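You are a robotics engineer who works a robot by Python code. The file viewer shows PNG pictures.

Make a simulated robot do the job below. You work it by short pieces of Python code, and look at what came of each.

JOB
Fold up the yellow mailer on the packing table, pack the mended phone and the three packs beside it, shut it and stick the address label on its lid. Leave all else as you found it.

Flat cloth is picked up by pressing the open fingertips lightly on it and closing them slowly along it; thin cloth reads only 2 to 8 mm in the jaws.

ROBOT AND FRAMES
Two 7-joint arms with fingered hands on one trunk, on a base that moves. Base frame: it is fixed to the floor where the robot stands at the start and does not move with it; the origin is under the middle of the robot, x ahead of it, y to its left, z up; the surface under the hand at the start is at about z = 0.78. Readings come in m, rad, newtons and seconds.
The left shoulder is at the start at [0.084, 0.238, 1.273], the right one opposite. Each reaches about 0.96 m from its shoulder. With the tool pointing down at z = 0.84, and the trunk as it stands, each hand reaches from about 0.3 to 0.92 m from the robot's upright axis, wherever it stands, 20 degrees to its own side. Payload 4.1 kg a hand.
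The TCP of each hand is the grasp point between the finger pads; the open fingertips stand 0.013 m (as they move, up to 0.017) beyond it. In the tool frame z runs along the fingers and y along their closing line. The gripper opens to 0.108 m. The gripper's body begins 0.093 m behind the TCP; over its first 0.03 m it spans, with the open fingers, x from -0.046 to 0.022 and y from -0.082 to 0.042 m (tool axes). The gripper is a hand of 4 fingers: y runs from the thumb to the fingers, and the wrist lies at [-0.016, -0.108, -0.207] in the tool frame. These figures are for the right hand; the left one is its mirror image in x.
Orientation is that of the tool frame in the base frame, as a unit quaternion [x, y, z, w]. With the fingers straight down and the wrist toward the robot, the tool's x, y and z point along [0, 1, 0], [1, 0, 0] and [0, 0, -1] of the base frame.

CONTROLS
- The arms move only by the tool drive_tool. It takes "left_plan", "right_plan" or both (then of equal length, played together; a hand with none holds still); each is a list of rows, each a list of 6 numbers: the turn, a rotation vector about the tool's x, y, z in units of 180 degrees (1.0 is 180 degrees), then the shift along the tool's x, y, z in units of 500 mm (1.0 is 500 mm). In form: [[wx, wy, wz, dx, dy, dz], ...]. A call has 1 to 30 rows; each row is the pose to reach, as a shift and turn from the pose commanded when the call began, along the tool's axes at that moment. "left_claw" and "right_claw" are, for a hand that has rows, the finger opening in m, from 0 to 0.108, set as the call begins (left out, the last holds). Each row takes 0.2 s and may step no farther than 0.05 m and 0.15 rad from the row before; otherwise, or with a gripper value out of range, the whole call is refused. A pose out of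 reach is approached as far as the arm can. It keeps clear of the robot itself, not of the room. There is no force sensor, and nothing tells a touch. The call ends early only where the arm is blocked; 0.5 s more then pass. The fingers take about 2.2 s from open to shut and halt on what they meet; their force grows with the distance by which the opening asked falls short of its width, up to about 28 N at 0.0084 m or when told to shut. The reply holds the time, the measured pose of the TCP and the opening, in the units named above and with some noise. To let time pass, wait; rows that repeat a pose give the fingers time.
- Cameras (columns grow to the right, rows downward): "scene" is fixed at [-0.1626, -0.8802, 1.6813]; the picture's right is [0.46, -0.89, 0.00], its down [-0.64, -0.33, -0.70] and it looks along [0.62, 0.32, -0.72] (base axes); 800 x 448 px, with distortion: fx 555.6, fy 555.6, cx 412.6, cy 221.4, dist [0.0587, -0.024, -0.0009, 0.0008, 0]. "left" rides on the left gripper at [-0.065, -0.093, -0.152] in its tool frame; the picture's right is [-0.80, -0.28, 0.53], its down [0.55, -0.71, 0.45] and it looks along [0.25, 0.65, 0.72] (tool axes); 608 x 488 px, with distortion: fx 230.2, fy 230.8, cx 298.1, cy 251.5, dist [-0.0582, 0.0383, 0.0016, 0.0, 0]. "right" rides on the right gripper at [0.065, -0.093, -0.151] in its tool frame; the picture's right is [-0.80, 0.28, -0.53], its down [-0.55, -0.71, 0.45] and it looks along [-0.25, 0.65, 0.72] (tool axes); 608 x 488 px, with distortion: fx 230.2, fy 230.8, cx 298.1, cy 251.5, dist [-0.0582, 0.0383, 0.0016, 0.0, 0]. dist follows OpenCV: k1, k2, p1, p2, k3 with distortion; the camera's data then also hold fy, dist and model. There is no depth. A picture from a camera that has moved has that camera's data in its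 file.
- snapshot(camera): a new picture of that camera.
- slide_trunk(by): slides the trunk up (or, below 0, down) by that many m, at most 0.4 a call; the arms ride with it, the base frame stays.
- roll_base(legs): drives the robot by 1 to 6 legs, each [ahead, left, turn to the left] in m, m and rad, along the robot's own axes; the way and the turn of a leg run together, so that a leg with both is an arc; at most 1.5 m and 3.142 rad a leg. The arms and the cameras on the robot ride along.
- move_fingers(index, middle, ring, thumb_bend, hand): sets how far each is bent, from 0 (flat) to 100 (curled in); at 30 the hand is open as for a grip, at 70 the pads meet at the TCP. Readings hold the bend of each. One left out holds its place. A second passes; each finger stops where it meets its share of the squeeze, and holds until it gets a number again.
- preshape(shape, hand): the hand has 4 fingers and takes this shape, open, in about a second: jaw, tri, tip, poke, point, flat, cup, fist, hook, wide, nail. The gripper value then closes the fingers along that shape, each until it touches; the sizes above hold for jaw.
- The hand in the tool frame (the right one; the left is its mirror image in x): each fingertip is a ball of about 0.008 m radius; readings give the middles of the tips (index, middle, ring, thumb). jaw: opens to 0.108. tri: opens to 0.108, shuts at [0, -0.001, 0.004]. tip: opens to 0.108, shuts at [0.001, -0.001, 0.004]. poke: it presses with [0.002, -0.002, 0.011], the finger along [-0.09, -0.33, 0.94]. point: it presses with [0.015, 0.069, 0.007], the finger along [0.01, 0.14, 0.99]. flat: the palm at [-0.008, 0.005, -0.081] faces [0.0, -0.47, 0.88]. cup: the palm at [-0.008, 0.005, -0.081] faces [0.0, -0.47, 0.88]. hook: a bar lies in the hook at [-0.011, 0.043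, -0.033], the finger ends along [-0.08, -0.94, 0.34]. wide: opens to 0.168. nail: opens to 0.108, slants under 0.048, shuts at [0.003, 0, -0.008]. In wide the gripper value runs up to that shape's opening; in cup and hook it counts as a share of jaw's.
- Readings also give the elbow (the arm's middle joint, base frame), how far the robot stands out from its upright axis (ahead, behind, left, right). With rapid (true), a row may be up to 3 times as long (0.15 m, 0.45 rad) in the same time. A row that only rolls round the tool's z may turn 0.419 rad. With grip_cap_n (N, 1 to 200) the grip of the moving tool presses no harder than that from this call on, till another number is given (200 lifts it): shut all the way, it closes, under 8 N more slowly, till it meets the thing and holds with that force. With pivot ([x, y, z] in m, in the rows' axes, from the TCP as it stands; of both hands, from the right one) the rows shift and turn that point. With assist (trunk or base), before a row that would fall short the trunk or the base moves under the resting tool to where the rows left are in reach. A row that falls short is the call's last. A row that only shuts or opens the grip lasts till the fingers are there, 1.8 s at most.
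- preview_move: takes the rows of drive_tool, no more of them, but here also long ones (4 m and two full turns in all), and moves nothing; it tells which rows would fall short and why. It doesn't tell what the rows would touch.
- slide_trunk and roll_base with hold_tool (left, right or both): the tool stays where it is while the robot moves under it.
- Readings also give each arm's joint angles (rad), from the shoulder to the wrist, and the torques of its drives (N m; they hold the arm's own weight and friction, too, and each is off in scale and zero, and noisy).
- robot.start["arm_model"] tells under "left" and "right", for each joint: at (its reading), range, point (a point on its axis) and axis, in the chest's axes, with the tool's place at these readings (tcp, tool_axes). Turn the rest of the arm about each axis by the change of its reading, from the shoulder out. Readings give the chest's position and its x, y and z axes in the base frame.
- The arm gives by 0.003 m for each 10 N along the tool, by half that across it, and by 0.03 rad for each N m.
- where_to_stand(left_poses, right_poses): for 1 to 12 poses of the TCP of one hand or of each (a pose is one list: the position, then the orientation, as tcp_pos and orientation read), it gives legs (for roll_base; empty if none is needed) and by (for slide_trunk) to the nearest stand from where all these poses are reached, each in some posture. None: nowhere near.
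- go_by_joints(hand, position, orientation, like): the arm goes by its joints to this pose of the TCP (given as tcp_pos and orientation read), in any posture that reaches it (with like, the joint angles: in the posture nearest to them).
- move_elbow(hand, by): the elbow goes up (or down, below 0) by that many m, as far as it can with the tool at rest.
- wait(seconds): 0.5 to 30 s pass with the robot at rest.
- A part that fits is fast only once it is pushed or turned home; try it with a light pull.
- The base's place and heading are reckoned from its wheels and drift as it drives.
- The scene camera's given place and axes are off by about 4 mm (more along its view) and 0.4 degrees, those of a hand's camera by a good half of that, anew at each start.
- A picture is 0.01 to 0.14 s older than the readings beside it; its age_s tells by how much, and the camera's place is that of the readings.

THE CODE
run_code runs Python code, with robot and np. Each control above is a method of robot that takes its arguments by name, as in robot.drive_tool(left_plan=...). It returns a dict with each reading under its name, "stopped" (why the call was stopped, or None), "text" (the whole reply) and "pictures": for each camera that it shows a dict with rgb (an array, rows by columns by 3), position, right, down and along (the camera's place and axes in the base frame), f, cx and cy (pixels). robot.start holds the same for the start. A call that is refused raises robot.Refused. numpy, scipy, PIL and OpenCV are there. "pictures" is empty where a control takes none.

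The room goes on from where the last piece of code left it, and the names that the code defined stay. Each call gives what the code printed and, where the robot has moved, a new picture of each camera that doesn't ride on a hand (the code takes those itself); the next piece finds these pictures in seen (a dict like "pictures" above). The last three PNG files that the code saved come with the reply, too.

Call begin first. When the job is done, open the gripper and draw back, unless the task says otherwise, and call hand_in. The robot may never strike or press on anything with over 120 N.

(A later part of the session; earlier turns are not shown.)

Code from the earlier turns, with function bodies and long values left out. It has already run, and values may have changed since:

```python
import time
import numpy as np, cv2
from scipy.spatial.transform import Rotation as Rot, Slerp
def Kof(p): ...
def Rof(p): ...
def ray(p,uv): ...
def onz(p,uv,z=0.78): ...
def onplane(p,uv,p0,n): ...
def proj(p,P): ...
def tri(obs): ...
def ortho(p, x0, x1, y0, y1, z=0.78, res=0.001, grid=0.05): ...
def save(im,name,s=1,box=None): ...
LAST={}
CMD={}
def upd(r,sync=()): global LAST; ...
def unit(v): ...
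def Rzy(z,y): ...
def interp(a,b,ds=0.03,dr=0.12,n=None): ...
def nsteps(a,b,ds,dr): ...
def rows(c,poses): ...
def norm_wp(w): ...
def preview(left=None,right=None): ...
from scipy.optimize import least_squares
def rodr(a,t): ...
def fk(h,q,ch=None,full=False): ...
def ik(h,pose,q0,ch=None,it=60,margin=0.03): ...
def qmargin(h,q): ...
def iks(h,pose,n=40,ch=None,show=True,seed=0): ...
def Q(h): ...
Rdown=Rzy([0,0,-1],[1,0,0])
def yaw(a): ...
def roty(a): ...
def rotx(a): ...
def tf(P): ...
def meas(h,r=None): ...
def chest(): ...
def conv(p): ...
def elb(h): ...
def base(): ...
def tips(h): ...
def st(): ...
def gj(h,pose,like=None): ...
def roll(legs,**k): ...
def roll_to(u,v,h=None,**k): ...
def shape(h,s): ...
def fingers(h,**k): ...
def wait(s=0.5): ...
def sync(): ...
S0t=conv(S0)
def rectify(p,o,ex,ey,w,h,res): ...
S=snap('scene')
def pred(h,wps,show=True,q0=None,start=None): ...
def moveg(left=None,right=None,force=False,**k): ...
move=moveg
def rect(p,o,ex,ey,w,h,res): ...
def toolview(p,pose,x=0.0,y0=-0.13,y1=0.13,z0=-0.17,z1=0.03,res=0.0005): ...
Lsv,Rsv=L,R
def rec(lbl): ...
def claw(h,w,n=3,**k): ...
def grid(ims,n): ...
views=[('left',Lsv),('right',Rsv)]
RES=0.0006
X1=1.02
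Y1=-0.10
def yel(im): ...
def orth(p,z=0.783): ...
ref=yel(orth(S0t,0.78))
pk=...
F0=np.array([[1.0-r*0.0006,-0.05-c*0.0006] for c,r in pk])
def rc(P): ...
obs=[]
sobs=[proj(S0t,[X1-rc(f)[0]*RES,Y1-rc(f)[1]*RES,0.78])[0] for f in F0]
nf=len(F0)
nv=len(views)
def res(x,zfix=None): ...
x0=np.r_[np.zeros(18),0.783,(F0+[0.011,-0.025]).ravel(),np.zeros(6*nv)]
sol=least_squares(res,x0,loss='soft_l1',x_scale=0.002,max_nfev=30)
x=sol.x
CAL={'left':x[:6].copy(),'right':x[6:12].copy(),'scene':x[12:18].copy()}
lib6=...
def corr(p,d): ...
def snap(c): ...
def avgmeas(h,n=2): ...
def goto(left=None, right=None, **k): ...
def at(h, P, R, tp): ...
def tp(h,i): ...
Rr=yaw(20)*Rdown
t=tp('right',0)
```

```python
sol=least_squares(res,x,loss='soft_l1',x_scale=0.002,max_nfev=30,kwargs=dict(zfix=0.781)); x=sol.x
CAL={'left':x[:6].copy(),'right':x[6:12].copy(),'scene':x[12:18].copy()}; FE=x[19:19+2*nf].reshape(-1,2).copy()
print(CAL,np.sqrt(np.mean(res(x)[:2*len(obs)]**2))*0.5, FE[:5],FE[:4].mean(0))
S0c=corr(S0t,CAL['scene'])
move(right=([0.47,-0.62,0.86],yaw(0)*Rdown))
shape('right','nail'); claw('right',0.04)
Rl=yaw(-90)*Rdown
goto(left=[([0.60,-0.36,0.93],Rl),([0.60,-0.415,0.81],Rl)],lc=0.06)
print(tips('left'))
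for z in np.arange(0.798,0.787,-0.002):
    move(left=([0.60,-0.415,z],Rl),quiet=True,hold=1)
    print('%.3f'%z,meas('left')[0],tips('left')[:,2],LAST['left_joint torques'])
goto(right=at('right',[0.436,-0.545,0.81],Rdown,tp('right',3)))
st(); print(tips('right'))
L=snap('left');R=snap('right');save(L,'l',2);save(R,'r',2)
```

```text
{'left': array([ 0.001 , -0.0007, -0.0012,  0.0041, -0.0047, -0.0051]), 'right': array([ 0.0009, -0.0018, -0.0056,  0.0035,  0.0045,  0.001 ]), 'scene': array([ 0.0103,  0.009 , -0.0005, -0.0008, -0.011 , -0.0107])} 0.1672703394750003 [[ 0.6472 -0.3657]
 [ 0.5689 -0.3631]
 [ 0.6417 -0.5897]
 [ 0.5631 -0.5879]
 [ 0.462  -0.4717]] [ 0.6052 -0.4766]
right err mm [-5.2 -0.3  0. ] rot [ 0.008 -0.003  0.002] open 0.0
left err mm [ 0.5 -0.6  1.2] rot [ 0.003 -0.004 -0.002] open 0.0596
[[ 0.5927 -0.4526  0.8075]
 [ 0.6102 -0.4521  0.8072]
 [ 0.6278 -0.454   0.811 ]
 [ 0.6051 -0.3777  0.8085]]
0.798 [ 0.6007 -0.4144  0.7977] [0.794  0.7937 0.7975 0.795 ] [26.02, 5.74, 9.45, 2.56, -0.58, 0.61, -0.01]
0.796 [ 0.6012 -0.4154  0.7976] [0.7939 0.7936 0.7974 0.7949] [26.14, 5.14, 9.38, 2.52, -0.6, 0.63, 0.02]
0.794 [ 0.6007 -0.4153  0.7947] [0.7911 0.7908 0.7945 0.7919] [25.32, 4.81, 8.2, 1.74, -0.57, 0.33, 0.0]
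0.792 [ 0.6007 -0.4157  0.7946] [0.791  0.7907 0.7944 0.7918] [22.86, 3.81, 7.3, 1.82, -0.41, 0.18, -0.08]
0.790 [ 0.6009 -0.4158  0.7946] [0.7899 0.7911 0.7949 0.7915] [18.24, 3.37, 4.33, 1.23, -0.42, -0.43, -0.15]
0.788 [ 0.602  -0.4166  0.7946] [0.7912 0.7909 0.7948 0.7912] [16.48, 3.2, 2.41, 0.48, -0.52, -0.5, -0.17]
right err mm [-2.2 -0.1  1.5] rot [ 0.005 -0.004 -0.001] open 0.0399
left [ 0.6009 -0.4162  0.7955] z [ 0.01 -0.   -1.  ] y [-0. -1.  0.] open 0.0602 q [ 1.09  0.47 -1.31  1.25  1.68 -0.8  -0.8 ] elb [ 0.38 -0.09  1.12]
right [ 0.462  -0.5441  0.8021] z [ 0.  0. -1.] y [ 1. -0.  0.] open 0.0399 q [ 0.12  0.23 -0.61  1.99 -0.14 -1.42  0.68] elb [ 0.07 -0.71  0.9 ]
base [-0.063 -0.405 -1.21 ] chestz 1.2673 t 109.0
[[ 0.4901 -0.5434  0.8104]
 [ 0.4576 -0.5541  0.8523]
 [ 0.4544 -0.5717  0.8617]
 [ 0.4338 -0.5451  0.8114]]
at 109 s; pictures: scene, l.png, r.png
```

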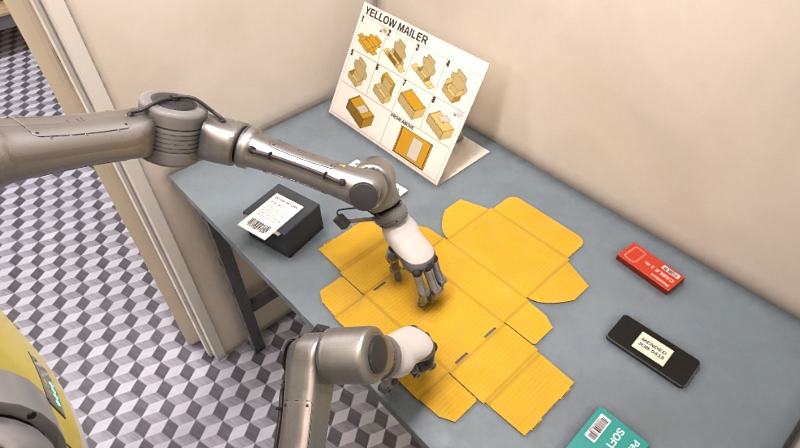

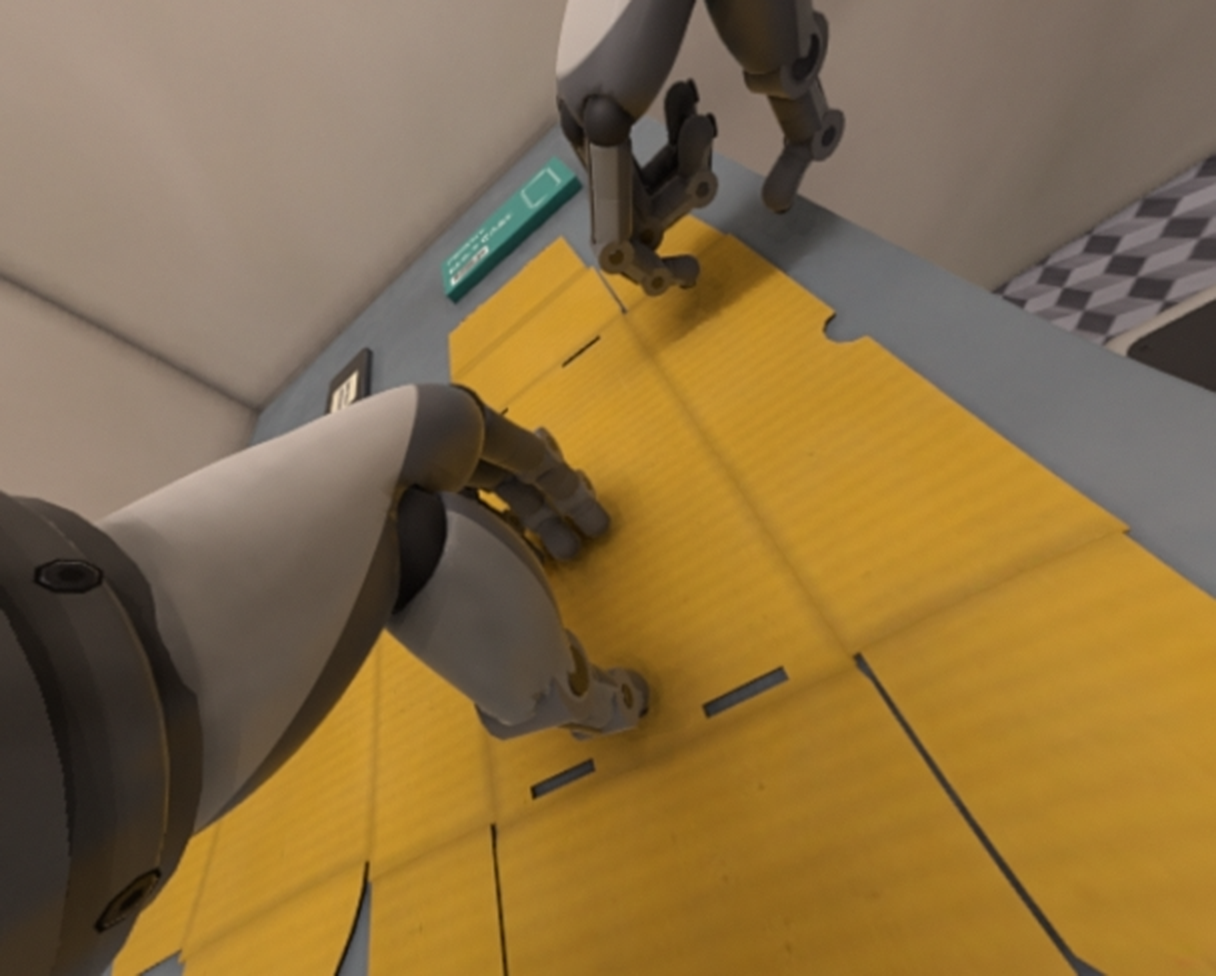

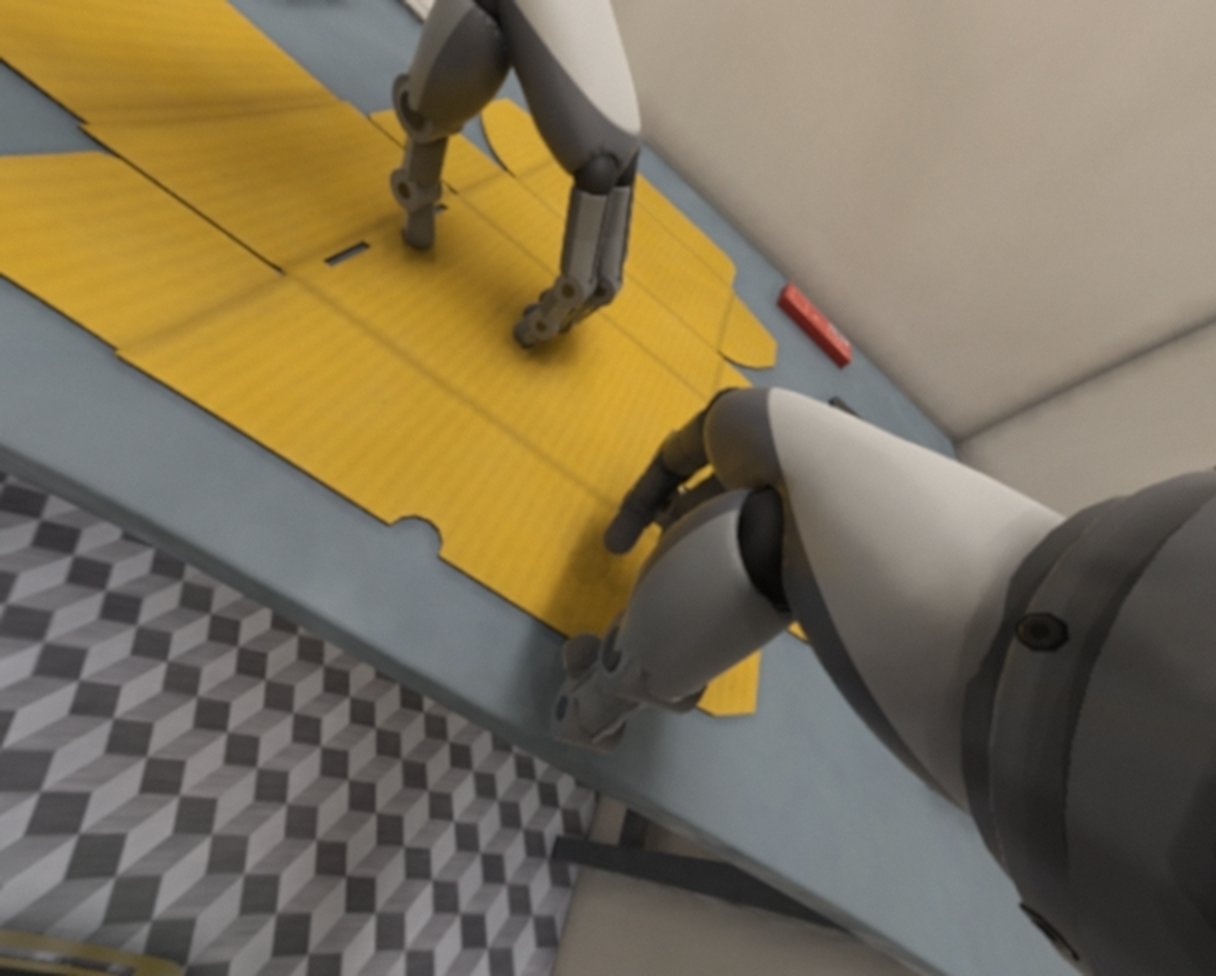

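```python
Rr=roty(-7)*Rdown; t=tp('right',3)
goto(right=at('right',[0.438,-0.535,0.797],Rr,t))
for z in np.arange(0.791,0.780,-0.001):
    move(right=at('right',[0.438,-0.535,z],Rr,t),quiet=True,hold=1)
    print('%.3f'%z,tips('right')[3],tp('right',3),LAST['right_joint torques'])
    if tips('right')[3][2]-z>0.0025: break
zt=z
ims=[]
def crop(p,P,w=60,s=4):
    u,v=proj(p,P)[0]; u=int(np.clip(u,w,p['rgb'].shape[1]-w)); v=int(np.clip(v,w,p['rgb'].shape[0]-w))
    return cv2.resize(p['rgb'][v-w:v+w,u-w:u+w],None,fx=s,fy=s,interpolation=cv2.INTER_CUBIC)
for u in [0.444,0.448,0.452,0.456]:
    move(right=at('right',[u,-0.535,zt],Rr,t),quiet=True,hold=1)
    print('%.3f'%u,tips('right')[3],tp('right',3),LAST['right_joint torques'])
    ims+=[crop(snap('left'),tips('right')[3],45,4),crop(snap('right'),tips('right')[3],45,4)]
save(grid(ims[::2]+ims[1::2],4),'g')
```

```text
right err mm [ 0.   1.7 -0.9] rot [0.005 0.003 0.002] open 0.0399
0.791 [ 0.4374 -0.5342  0.7892] [-0.001  -0.0282 -0.0094] [9.35, -2.21, 1.61, 7.87, -1.69, 0.67, 0.45]
0.790 [ 0.4377 -0.5342  0.7893] [-0.001  -0.0282 -0.0094] [9.1, -2.11, 1.08, 8.18, -1.73, 0.53, 0.43]
0.789 [ 0.4371 -0.5338  0.7887] [-0.001  -0.0282 -0.0094] [9.22, -2.48, 0.26, 7.68, -1.4, 0.48, 0.46]
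0.788 [ 0.438  -0.5334  0.7883] [-0.001  -0.0282 -0.0094] [7.18, -2.09, 0.8, 6.15, -1.11, 0.28, 0.32]
0.787 [ 0.4395 -0.533   0.7902] [-0.001  -0.0282 -0.0094] [6.47, -1.6, 0.69, 4.51, -1.0, -0.15, 0.19]
0.444 [ 0.4397 -0.5342  0.7876] [-0.0028 -0.0319 -0.0079] [7.27, 0.05, 1.45, 4.36, -1.05, 0.04, 0.21]
0.448 [ 0.4463 -0.5334  0.7879] [-0.0009 -0.0285 -0.0077] [7.63, -1.23, 1.26, 5.2, -1.23, 0.44, 0.28]
0.452 [ 0.4463 -0.5339  0.7891] [-0.001  -0.0314 -0.0091] [8.62, -0.26, 2.86, 4.54, -1.68, 0.31, 0.21]
0.456 [ 0.4509 -0.5346  0.7878] [-0.0009 -0.0303 -0.0085] [10.52, -1.8, 1.94, 5.16, -1.61, 1.69, 0.5]
at 119 s; pictures: scene, g.png
```

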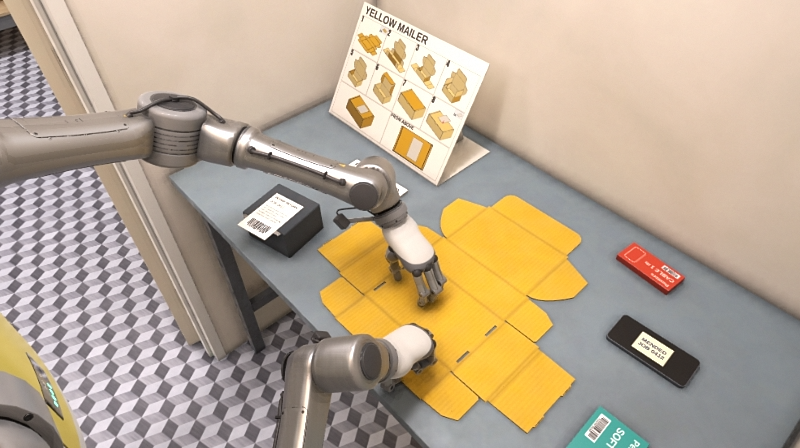

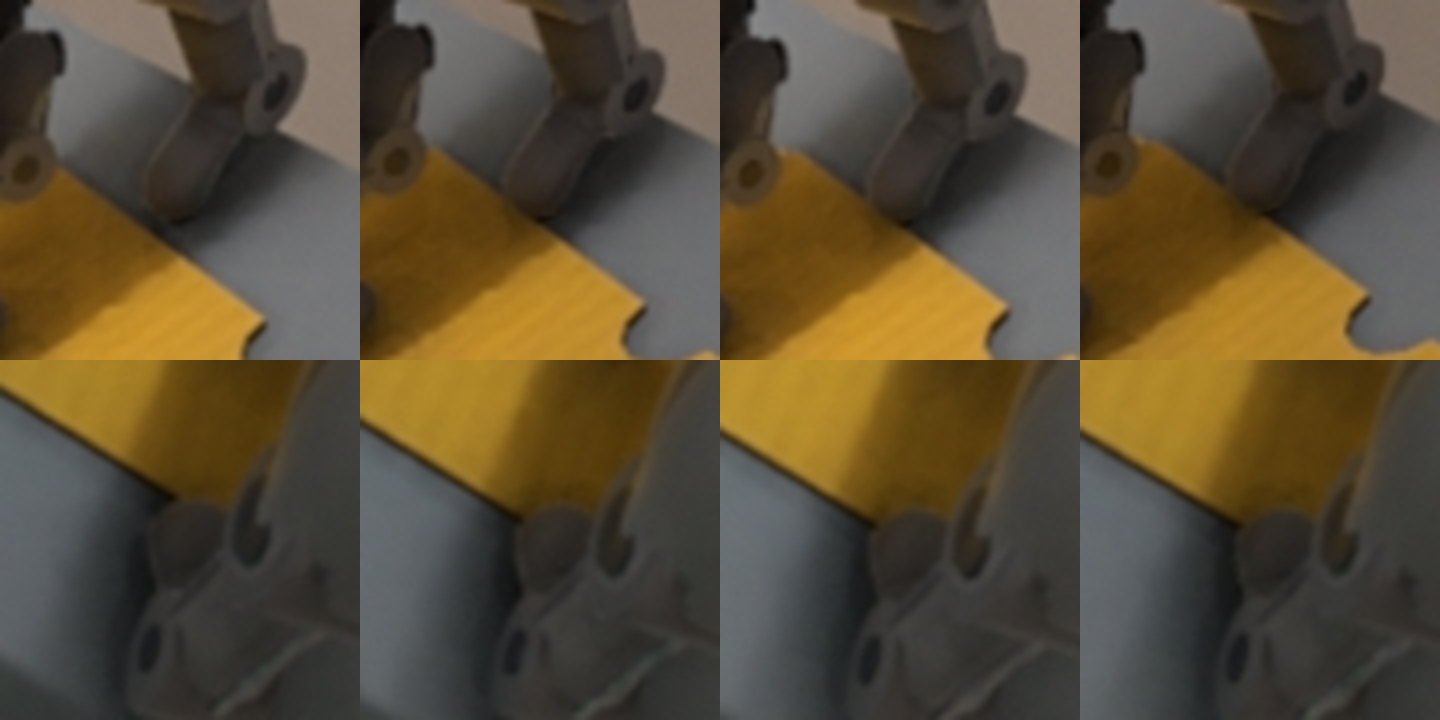

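```python
ims=[]
for u,z in [(0.456,0.790),(0.456,0.794),(0.457,0.799),(0.459,0.806)]:
    move(right=at('right',[u,-0.535,z],Rr,t),quiet=True,hold=1)
    print('%.3f'%u,tips('right')[3],tp('right',3),LAST['right_joint torques'])
    ims+=[crop(snap('left'),tips('right')[3],45,4),crop(snap('right'),tips('right')[3],45,4)]
save(grid(ims[::2]+ims[1::2],4),'g')
```

```text
0.456 [ 0.4565 -0.5353  0.7886] [-0.0017 -0.0268 -0.0082] [12.98, -2.28, 1.77, 7.95, -2.08, 1.97, 0.54]
0.456 [ 0.4552 -0.5359  0.7919] [-0.0016 -0.027  -0.009 ] [12.76, -3.24, 2.54, 8.81, -2.22, 1.87, 0.52]
0.457 [ 0.458  -0.5353  0.7985] [-0.0016 -0.027  -0.009 ] [9.54, -2.24, 1.7, 8.12, -1.67, 0.71, 0.37]
0.459 [ 0.4595 -0.5345  0.803 ] [-0.0011 -0.0274 -0.0083] [11.36, -3.28, 1.1, 8.6, -1.83, 0.57, 0.34]
at 122 s; pictures: scene, g.png
```

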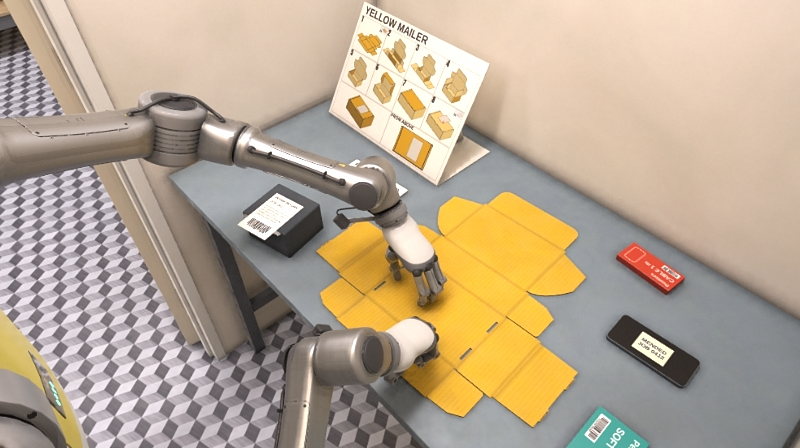

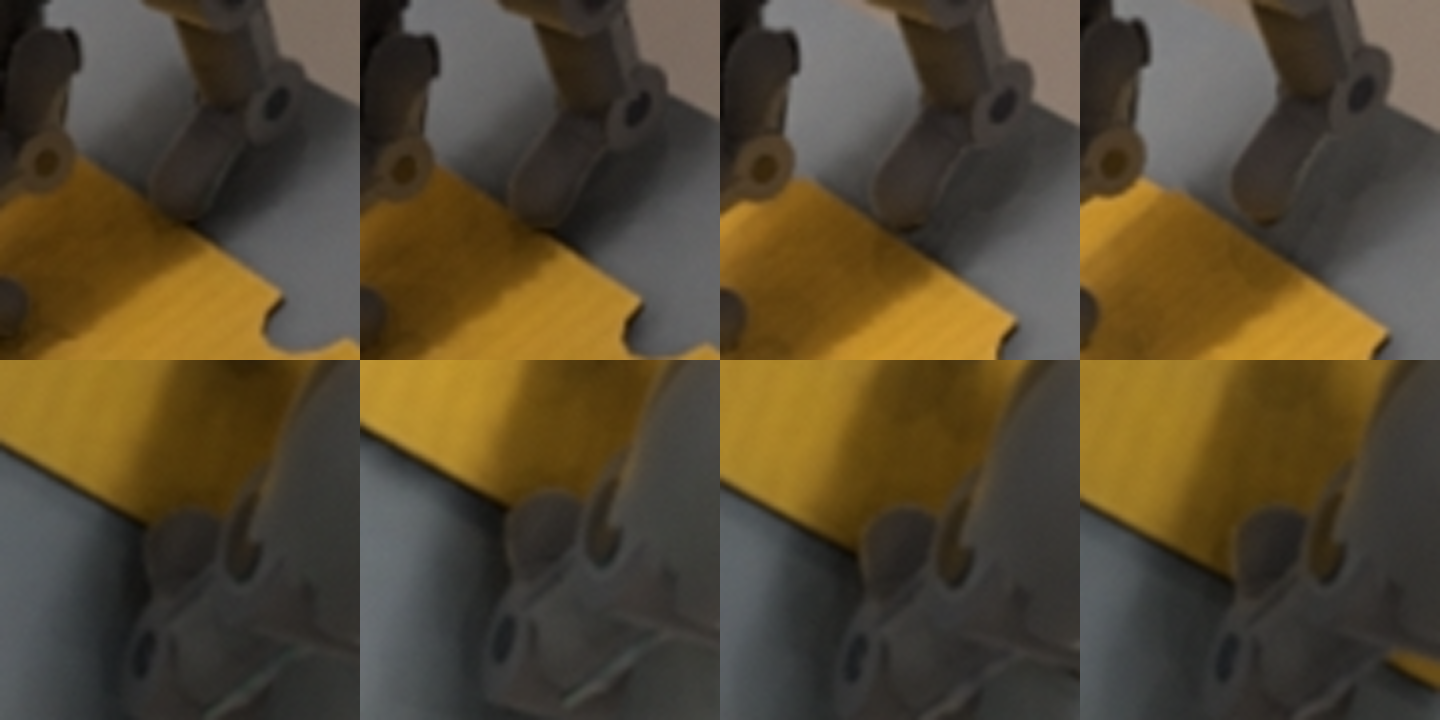

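```python
c0=FE[:4].mean(0); d=(FE[0]+FE[1]-FE[2]-FE[3]); a0=np.degrees(np.arctan2(-d[0],d[1])); print(c0,a0)
dv=x[19+2*nf:].reshape(-1,6)
ex=yaw(a0).apply([1,0,0]); ey=yaw(a0).apply([0,1,0]); O=np.r_[c0,0.781]
st_=[]
for i,(h,p) in enumerate(views):
    c=corr(p,CAL[h]+dv[i]); im=rect(c,O+0.39*ex+0.30*ey,-ey,-ex,0.60,0.56,0.0005).astype(np.float32)
    st_.append(im)
im=rect(S0c,O+0.39*ex+0.30*ey,-ey,-ex,0.60,0.56,0.0005)
g=im.copy()
for k in np.arange(-0.3,0.4,0.05):
    cv2.putText(g,'%.2f'%k,(int((0.30-k)/0.0005),12),0,0.4,(255,0,0),1); cv2.line(g,(int((0.30-k)/0.0005),0),(int((0.30-k)/0.0005),25),(255,0,0))
    cv2.putText(g,'%.2f'%k,(0,int((0.39-k)/0.0005)),0,0.4,(255,0,0),1); cv2.line(g,(0,int((0.39-k)/0.0005)),(25,int((0.39-k)/0.0005)),(255,0,0))
save(g,'g')
c=corr(views[8][1],CAL['right']+dv[8]); a=rect(c,O+0.16*ex-0.08*ey,-ey,-ex,0.22,0.32,0.00025)
c=corr(views[3][1],CAL['left']+dv[3]); b=rect(c,O+0.16*ex+0.30*ey,-ey,-ex,0.22,0.32,0.00025)
save(np.hstack([b,a]),'g2')
```

```text
[ 0.6052 -0.4766] -1.4537067806363915
at 122 s; pictures: g.png, g2.png
```

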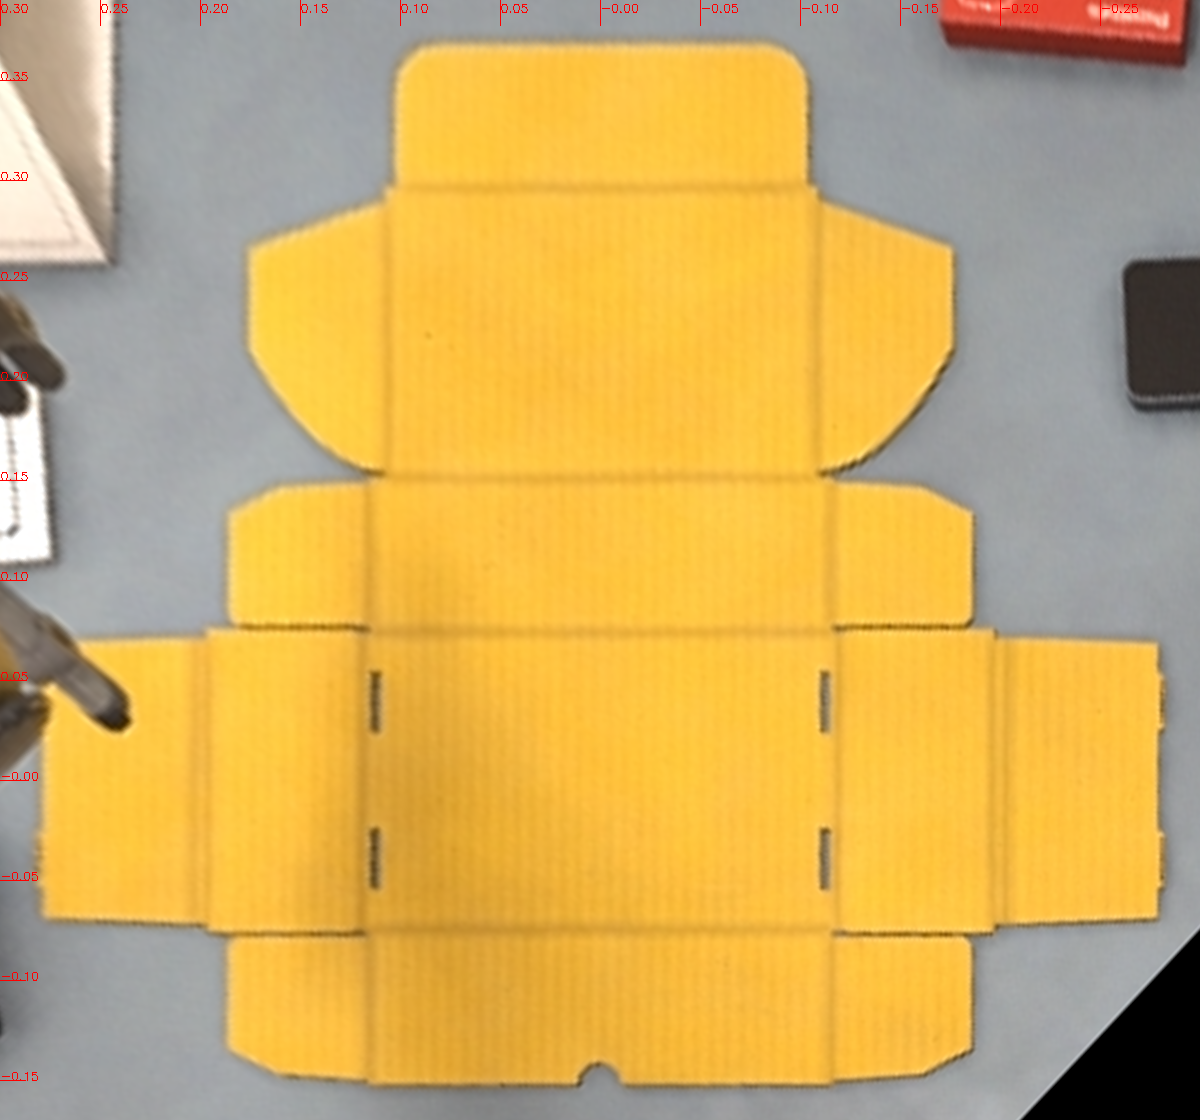

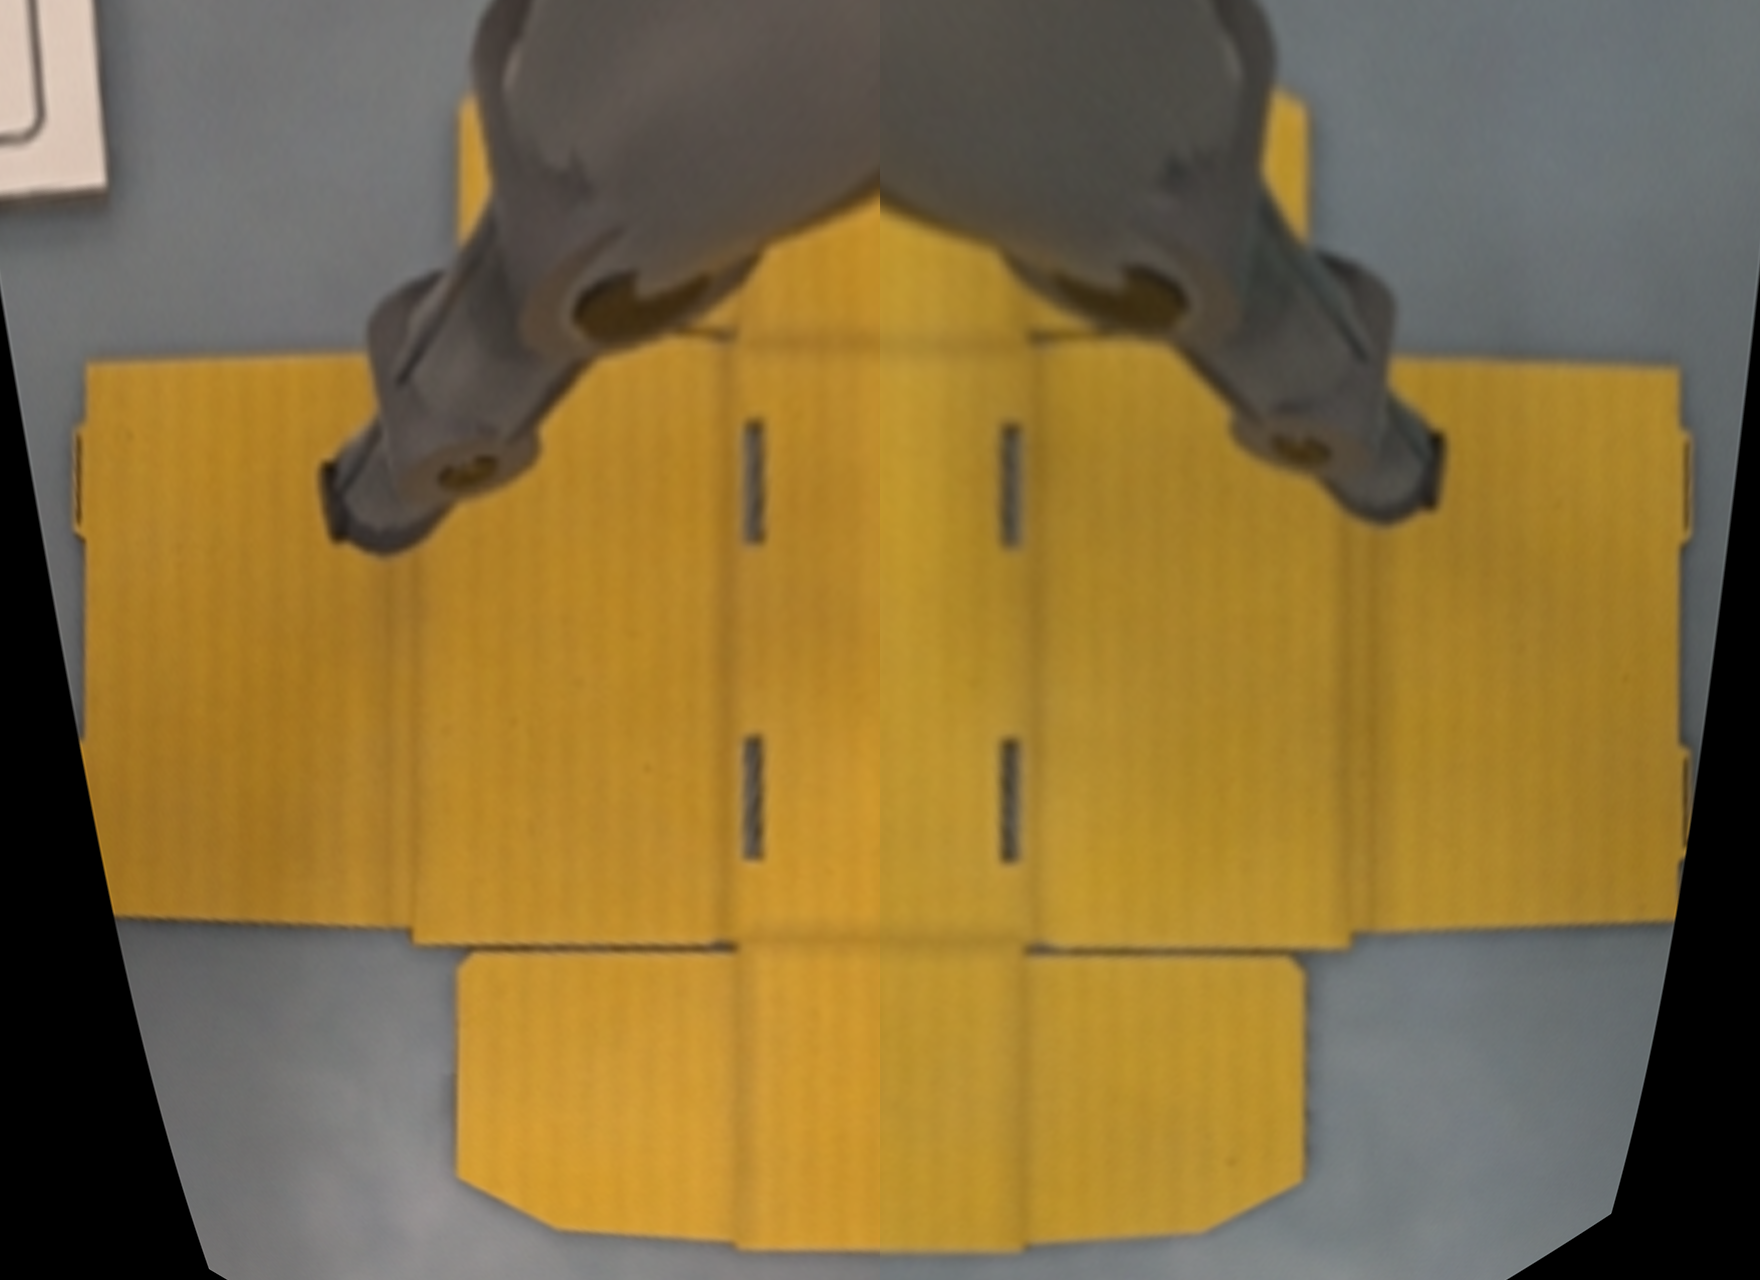

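```python
lib7=r'''
# panels: name: (parent, hinge origin in the parent's frame (a,b), outward direction, polygon [(out, along)])
def mir(P): return [(a,-b) for a,b in P]
EAR=[(0,0.0035),(0.067,0.0035),(0.070,0.0065),(0.070,0.060),(0.045,0.0725),(0,0.0755)]
DUST=[(0,0.0),(0.020,0.005),(0.042,0.025),(0.069,0.062),(0.069,0.113),(0,0.137)]
PAN={}
def addp(n,par,o,d,poly): PAN[n]=(par,np.array(o,float),np.array(d,float),np.array(poly,float))
BASEP=np.array([(-0.0745,-0.118),(0.0745,-0.118),(0.0745,0.118),(-0.0745,0.118)])
addp('F','base',(-0.0745,0),(-1,0),[(0,-0.1158),(0.078,-0.1158),(0.078,-0.011),(0.070,-0.008),(0.067,0),(0.070,0.008),(0.078,0.011),(0.078,0.1158),(0,0.1158)])
addp('B','base',(0.0745,0),(1,0),[(0,-0.1158),(0.0785,-0.1158),(0.0785,0.1158),(0,0.1158)])
addp('FR','F',(0,0.1158),(0,1),mir(EAR)); addp('FL','F',(0,-0.1158),(0,-1),EAR)
addp('BL','B',(0,0.1158),(0,1),mir(EAR)); addp('BR','B',(0,-0.1158),(0,-1),EAR)
addp('lid','B',(0.0785,0),(1,0),[(0,-0.108),(0.143,-0.108),(0.143,0.108),(0,0.108)])
addp('DL','lid',(0,0.108),(0,1),mir(DUST)); addp('DR','lid',(0,-0.108),(0,-1),DUST)
addp('T','lid',(0.143,0),(1,0),[(0,-0.103),(0.056,-0.103),(0.068,-0.098),(0.073,-0.086),(0.073,0.086),(0.068,0.098),(0.056,0.103),(0,0.103)])
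for s,sg in (('L',1),('R',-1)):
    addp('S'+s,'base',(0,0.118*sg),(0,sg),[(0,-0.076),(0.079,-0.076),(0.079,0.076),(0,0.076)])
    addp('M'+s,'S'+s,(0.079,0),(1,0),[(0,-0.072),(0.0065,-0.072),(0.0065,0.072),(0,0.072)])
    addp('I'+s,'M'+s,(0.0065,0),(1,0),[(0,-0.072),(0.0755,-0.069),(0.0755,-0.053),(0.0785,-0.052),(0.0785,-0.026),(0.0755,-0.025),(0.0755,0.025),(0.0785,0.026),(0.0785,0.052),(0.0755,0.053),(0.0755,0.069),(0,0.072)])
BOX=dict(u=0.6052,v=-0.4766,a=-1.45,z=0.7812,rx=0.,ry=0.,**{k:0. for k in PAN})
def frames(B=None):
    B=B or BOX
    Fr={'base':((yaw(B['a'])*rotx(B['rx'])*roty(B['ry'])).as_matrix(),np.array([B['u'],B['v'],B['z']]))}
    for n,(par,o,d,poly) in PAN.items():
        R,t=Fr[par]; L=np.array([[d[0],-d[1],0],[d[1],d[0],0],[0,0,1]]); th=np.radians(B[n]); c,s=np.cos(th),np.sin(th)
        Fr[n]=(R@L@np.array([[c,0,-s],[0,1,0],[s,0,c]]),t+R@np.r_[o,0])
    return Fr
def W(n,a,b,h=0,B=None,**k):
    B=dict(B or BOX); B.update(k); R,t=frames(B)[n]; return t+R@np.array([a,b,h],float)
def polys(B=None):
    Fr=frames(B); out={}
    for n in Fr:
        P=BASEP if n=='base' else PAN[n][3]; R,t=Fr[n]; out[n]=t+np.c_[P,np.zeros(len(P))]@R.T
    R,t=Fr['base']
    for i,(sx,sy) in enumerate([(1,1),(-1,1),(1,-1),(-1,-1)]):
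        out['slot%d'%i]=t+np.array([[0.0235*sx,0.110*sy,0],[0.0545*sx,0.110*sy,0],[0.0545*sx,0.115*sy,0],[0.0235*sx,0.115*sy,0]])@R.T
    return out
def overlay(p,s=2,B=None,box=None,pts=None,model=True,only=None):
    im=cv2.resize(p['rgb'],None,fx=s,fy=s,interpolation=cv2.INTER_CUBIC); ov=im.copy()
    if model:
      for n,P in polys(B).items():
        if only and n not in only: continue
        for i in range(len(P)):
            Ls=P[i]+np.linspace(0,1,8)[:,None]*(P[(i+1)%len(P)]-P[i])
            c=(Ls-p['position'])@Rof(p).T
            ok=(c[:,2]>0.02)&(np.hypot(c[:,0],c[:,1])<1.9*c[:,2])
            if ok.sum()<2: continue
            uv=((proj(p,Ls[ok])+0.5)*s-0.5)*16
            cv2.polylines(ov,[uv.astype(np.int32)],False,(0,60,255),1,cv2.LINE_AA,4)
    if pts is not None:
        for uv in proj(p,pts): cv2.circle(ov,tuple(int(k) for k in (uv+0.5)*s),3,(255,0,0),-1)
    im=cv2.addWeighted(im,0.35,ov,0.65,0)
    if box: im=im[int(box[1]*s):int(box[3]*s),int(box[0]*s):int(box[2]*s)]
    return im
def ymask(p):
    f=p['rgb'].astype(np.float32); y=(f[...,0]+f[...,1]-2*f[...,2])/(f.sum(2)+10)
    return np.clip((y-0.12)/0.45,0,1)
def edgefit(pics,keys,B=None,rng=(8,5,3,2),panels=None,apply=True,verbose=True):
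    # fit by yellow / not-yellow edges
    from scipy.ndimage import map_coordinates
    B=dict(B or BOX); sc=np.array([0.001 if k in 'uvz' else 0.5 for k in keys])
    S=[]
    P0=polys(B)
    for n,P in P0.items():
        if panels and n not in panels and not (n.startswith('slot') and 'base' in panels): continue
        for i in range(len(P)):
            l=np.linalg.norm(P[(i+1)%len(P)]-P[i])
            for f in (np.arange(max(1,int(l/0.006)))+0.5)/max(1,int(l/0.006)): S.append((n,i,(i+1)%len(P),f))
    def pts(B,df=0):
        PP=polys(B); return np.array([PP[n][i]*(1-f-df)+PP[n][j]*(f+df) for n,i,j,f in S])
    Ms=[ymask(p) for p in pics]
    for r in rng:
        X=pts(B); X2=pts(B,0.01); obs=[]
        for p,M in zip(pics,Ms):
            c=(X-p['position'])@Rof(p).T; ok=(c[:,2]>0.03)&(np.hypot(c[:,0],c[:,1])<1.8*c[:,2])
            uv=proj(p,X); tg=proj(p,X2)-uv; tg/=np.linalg.norm(tg,axis=1,keepdims=True)+1e-12; nr=np.c_[-tg[:,1],tg[:,0]]
            ok&=(uv[:,0]>r+2)&(uv[:,1]>r+2)&(uv[:,0]<M.shape[1]-r-3)&(uv[:,1]<M.shape[0]-r-3)
            ts=np.arange(-r,r+0.01,0.25); Qs=uv[:,None]+nr[:,None]*ts[None,:,None]
            val=map_coordinates(M,[Qs[...,1],Qs[...,0]],order=1,mode='nearest')
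            hi=val.max(1); lo=val.min(1); ok&=(hi>0.7)&(lo<0.3)
            cr=np.diff((val>((hi+lo)/2)[:,None]).astype(int),axis=1)!=0
            dist=np.where(cr,np.abs(ts[:-1]+0.125),99); k=dist.argmin(1); ok&=dist.min(1)<90
            obs.append((p,ok,uv+nr*(ts[k]+0.125)[:,None],nr))
        x0=np.array([B[k] for k in keys])
        def f(d):
            b=dict(B); b.update(dict(zip(keys,x0+d*sc))); X=pts(b)
            return np.concatenate([((proj(p,X[ok])-t[ok])*nr[ok]).sum(1) for p,ok,t,nr in obs if ok.any()]+[d*0.02])
        so=least_squares(f,np.zeros(len(keys)),loss='cauchy',f_scale=max(0.6,r/4),diff_step=None,max_nfev=12)
        B.update(dict(zip(keys,x0+so.x*sc)))
    if verbose: print({k:round(float(B[k]),4 if k in 'uvz' else 1) for k in keys},'n',len(so.fun),'med',np.round(np.median(np.abs(so.fun)),2))
    if apply: BOX.update(B)
    return B
def pickfit(obs,keys,apply=True):
    # obs: (pic, panel, (a,b), (u,v))
    x0=np.array([BOX[k] for k in keys]); sc=np.array([0.001 if k in 'uvz' else 0.5 for k in keys])
    def f(d):
        b=dict(BOX); b.update(dict(zip(keys,x0+d*sc)))
        return np.concatenate([proj(p,W(n,*ab,B=b))[0]-uv for p,n,ab,uv in obs]+[d*0.003])
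    so=least_squares(f,np.zeros(len(keys))); r=dict(zip(keys,x0+so.x*sc))
    print({k:round(float(v),4 if k in 'uvz' else 1) for k,v in r.items()},'res',np.round(so.fun[:2*len(obs)],1))
    if apply: BOX.update(r)
def look(fit=None,model=True,panels=None,rng=(8,5,3,2),cams=('scene','left','right')):
    global S,L,R
    S,L,R=snap('scene'),snap('left'),snap('right')
    if fit: edgefit([dict(scene=S,left=L,right=R)[c] for c in cams],fit,panels=panels,rng=rng)
    show(model)
def show(model=True):
    save(overlay(S,3,box=(280,130,640,448),model=model),'s'); save(np.hstack([overlay(L,1.5,model=model),overlay(R,1.5,model=model)]),'lr')
def crop(p,P,w=60,s=4):
    u,v=proj(p,P)[0]; u=int(np.clip(u,w,p['rgb'].shape[1]-w)); v=int(np.clip(v,w,p['rgb'].shape[0]-w))
    return cv2.resize(p['rgb'][v-w:v+w,u-w:u+w],None,fx=s,fy=s,interpolation=cv2.INTER_CUBIC)
'''
open('lib7.py','w').write(lib7); exec(lib7)
t0=time.time()
BOX['a']=2
look(['u','v','a'],rng=(12,8,5,3,2)); print(time.time()-t0)
```

```text
{'u': 0.6116, 'v': -0.4743, 'a': 1.3} n 612 med 0.35
6.63156795501709
at 122 s; pictures: s.png, lr.png
```

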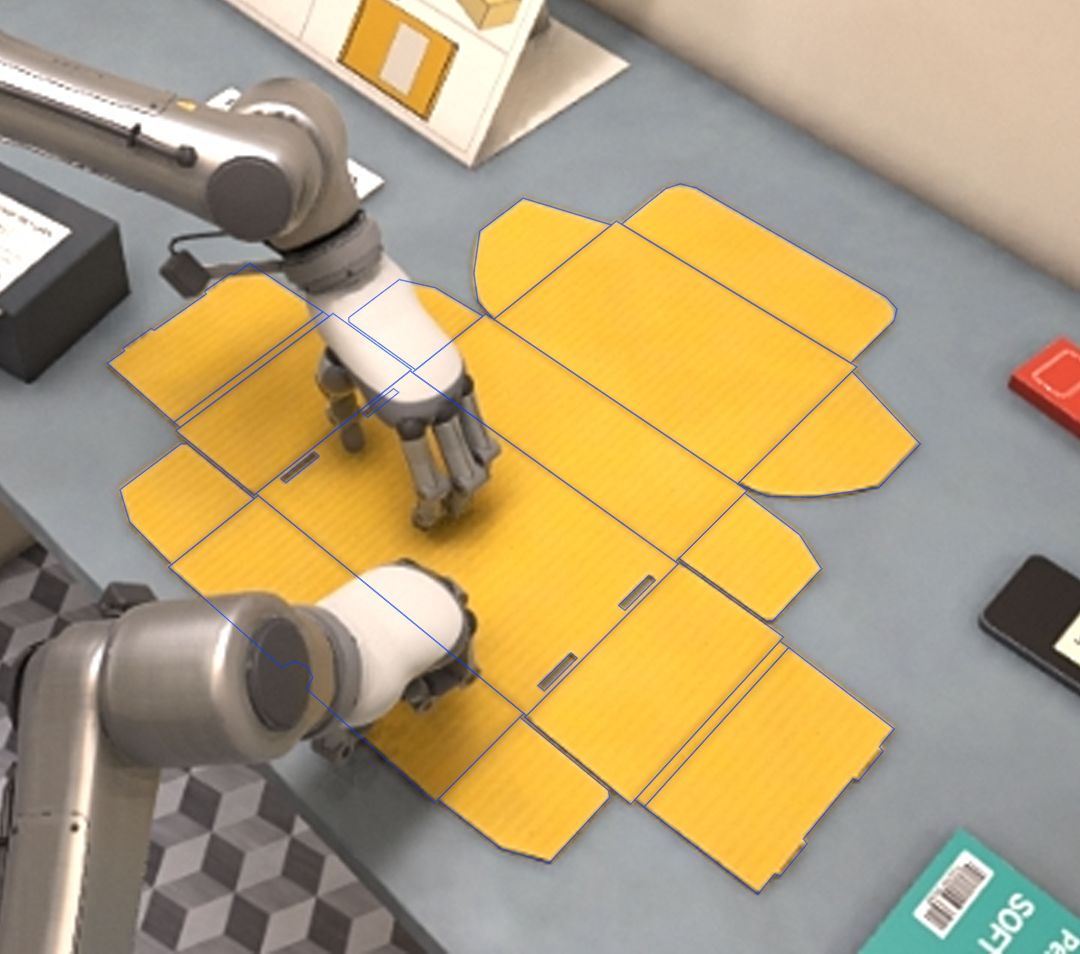

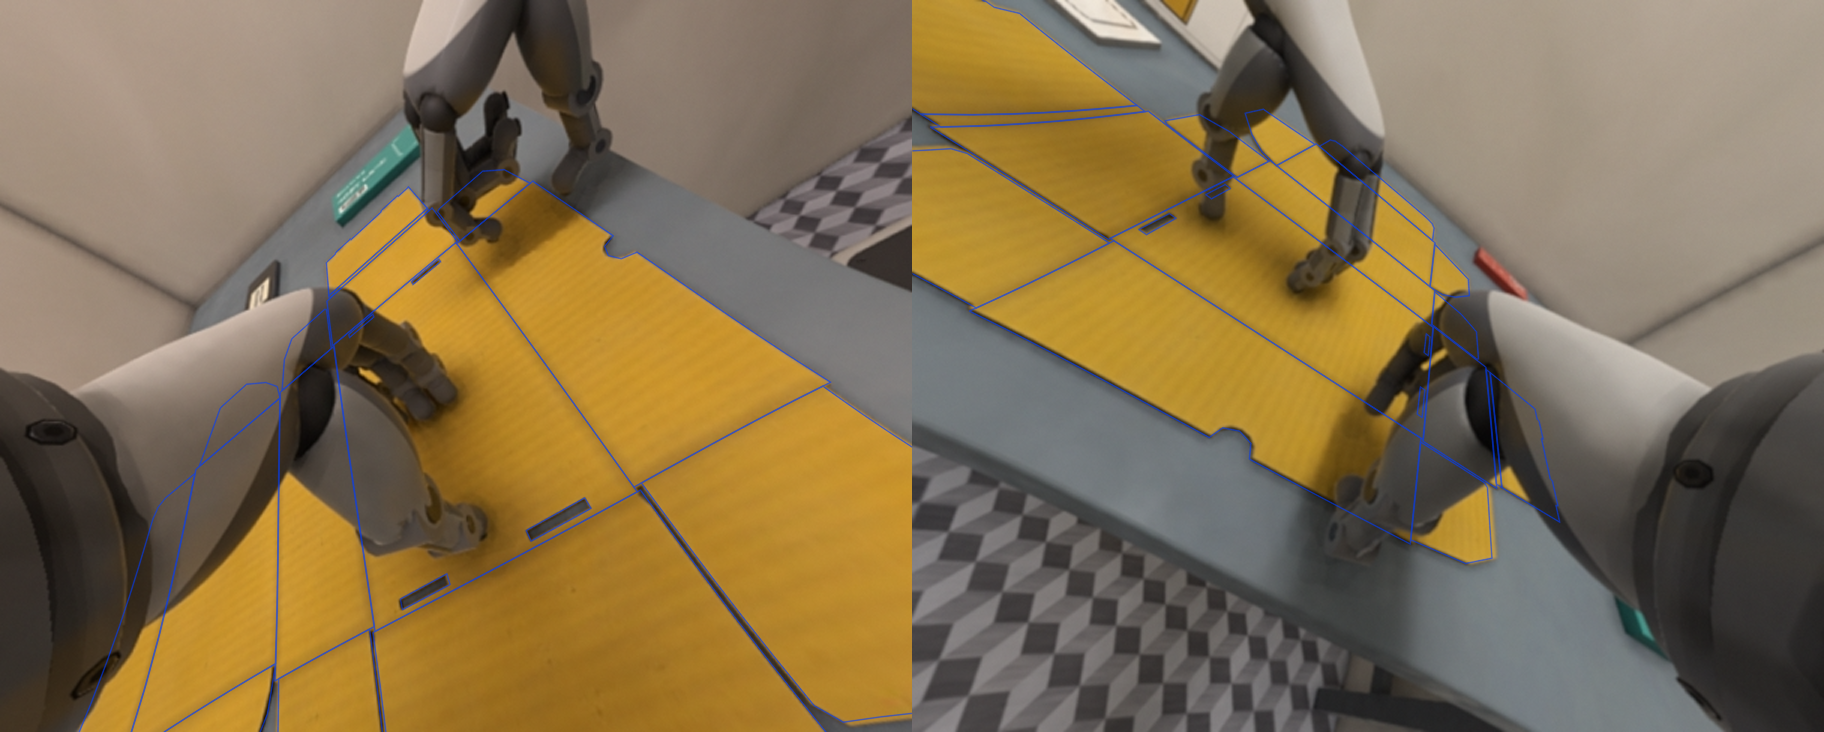

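```python
Yp=0.04
def tpath(th,pre): 
    e=W('F',0.078-pre,-Yp,F=th); return e+yaw(BOX['a']).apply([-0.0055,0,0.0065])
Rr=yaw(BOX['a'])*roty(-7)*Rdown
p0=tpath(0,-0.008)
goto(right=[at('right',tips('right')[3]+[-0.01,0,0.01],Rr,t),at('right',p0+[0,0,0.008],Rr,t)])
t=tp('right',3)
move(right=at('right',p0+[0,0,0.0003],Rr,t),ds=0.004,hold=1); print(tips('right')[3],LAST['right_joint torques'])
ims=[]
for th,pre in [(0,0.0),(0,0.004),(3,0.004),(6,0.004),(12,0.004),(20,0.004)]:
    move(right=at('right',tpath(th,pre),Rr,t),quiet=True,hold=1,ds=0.004)
    print(th,tpath(th,pre),tips('right')[3],LAST['right_joint torques'])
    ims+=[crop(snap('left'),tips('right')[3],45,3),crop(snap('right'),tips('right')[3],45,3)]
save(grid(ims[::2]+ims[1::2],6),'g')
look()
```

```text
right err mm [-0.2  0.1  0.8] rot [-0.004 -0.002  0.001] open 0.0401
right err mm [0.5 0.1 2.2] rot [-0.004 -0.002  0.001] open 0.0401
[ 0.4452 -0.438   0.7902] [11.66, -3.57, 1.77, 7.93, -1.98, 0.48, 0.44]
0 [ 0.4527 -0.4379  0.7877] [ 0.452  -0.4373  0.7907] [11.68, -4.9, 2.28, 7.92, -1.83, 0.34, 0.24]
0 [ 0.4567 -0.4378  0.7877] [ 0.4549 -0.4369  0.7901] [12.63, -3.91, 2.9, 7.66, -2.02, 0.36, 0.4]
3 [ 0.4568 -0.4378  0.7916] [ 0.4551 -0.4368  0.7924] [11.94, -5.29, 2.1, 7.73, -1.88, 0.42, 0.37]
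6 [ 0.4571 -0.4378  0.7954] [ 0.455  -0.4365  0.7966] [12.34, -4.46, 2.44, 8.05, -1.83, 0.41, 0.39]
12 [ 0.4583 -0.4378  0.8031] [ 0.4577 -0.437   0.8051] [12.41, -5.06, 2.55, 7.66, -1.85, 0.42, 0.35]
20 [ 0.4612 -0.4377  0.813 ] [ 0.4603 -0.4359  0.8129] [12.42, -4.98, 2.06, 7.78, -1.8, 0.42, 0.37]
at 130 s; pictures: scene, g.png, s.png, lr.png
```

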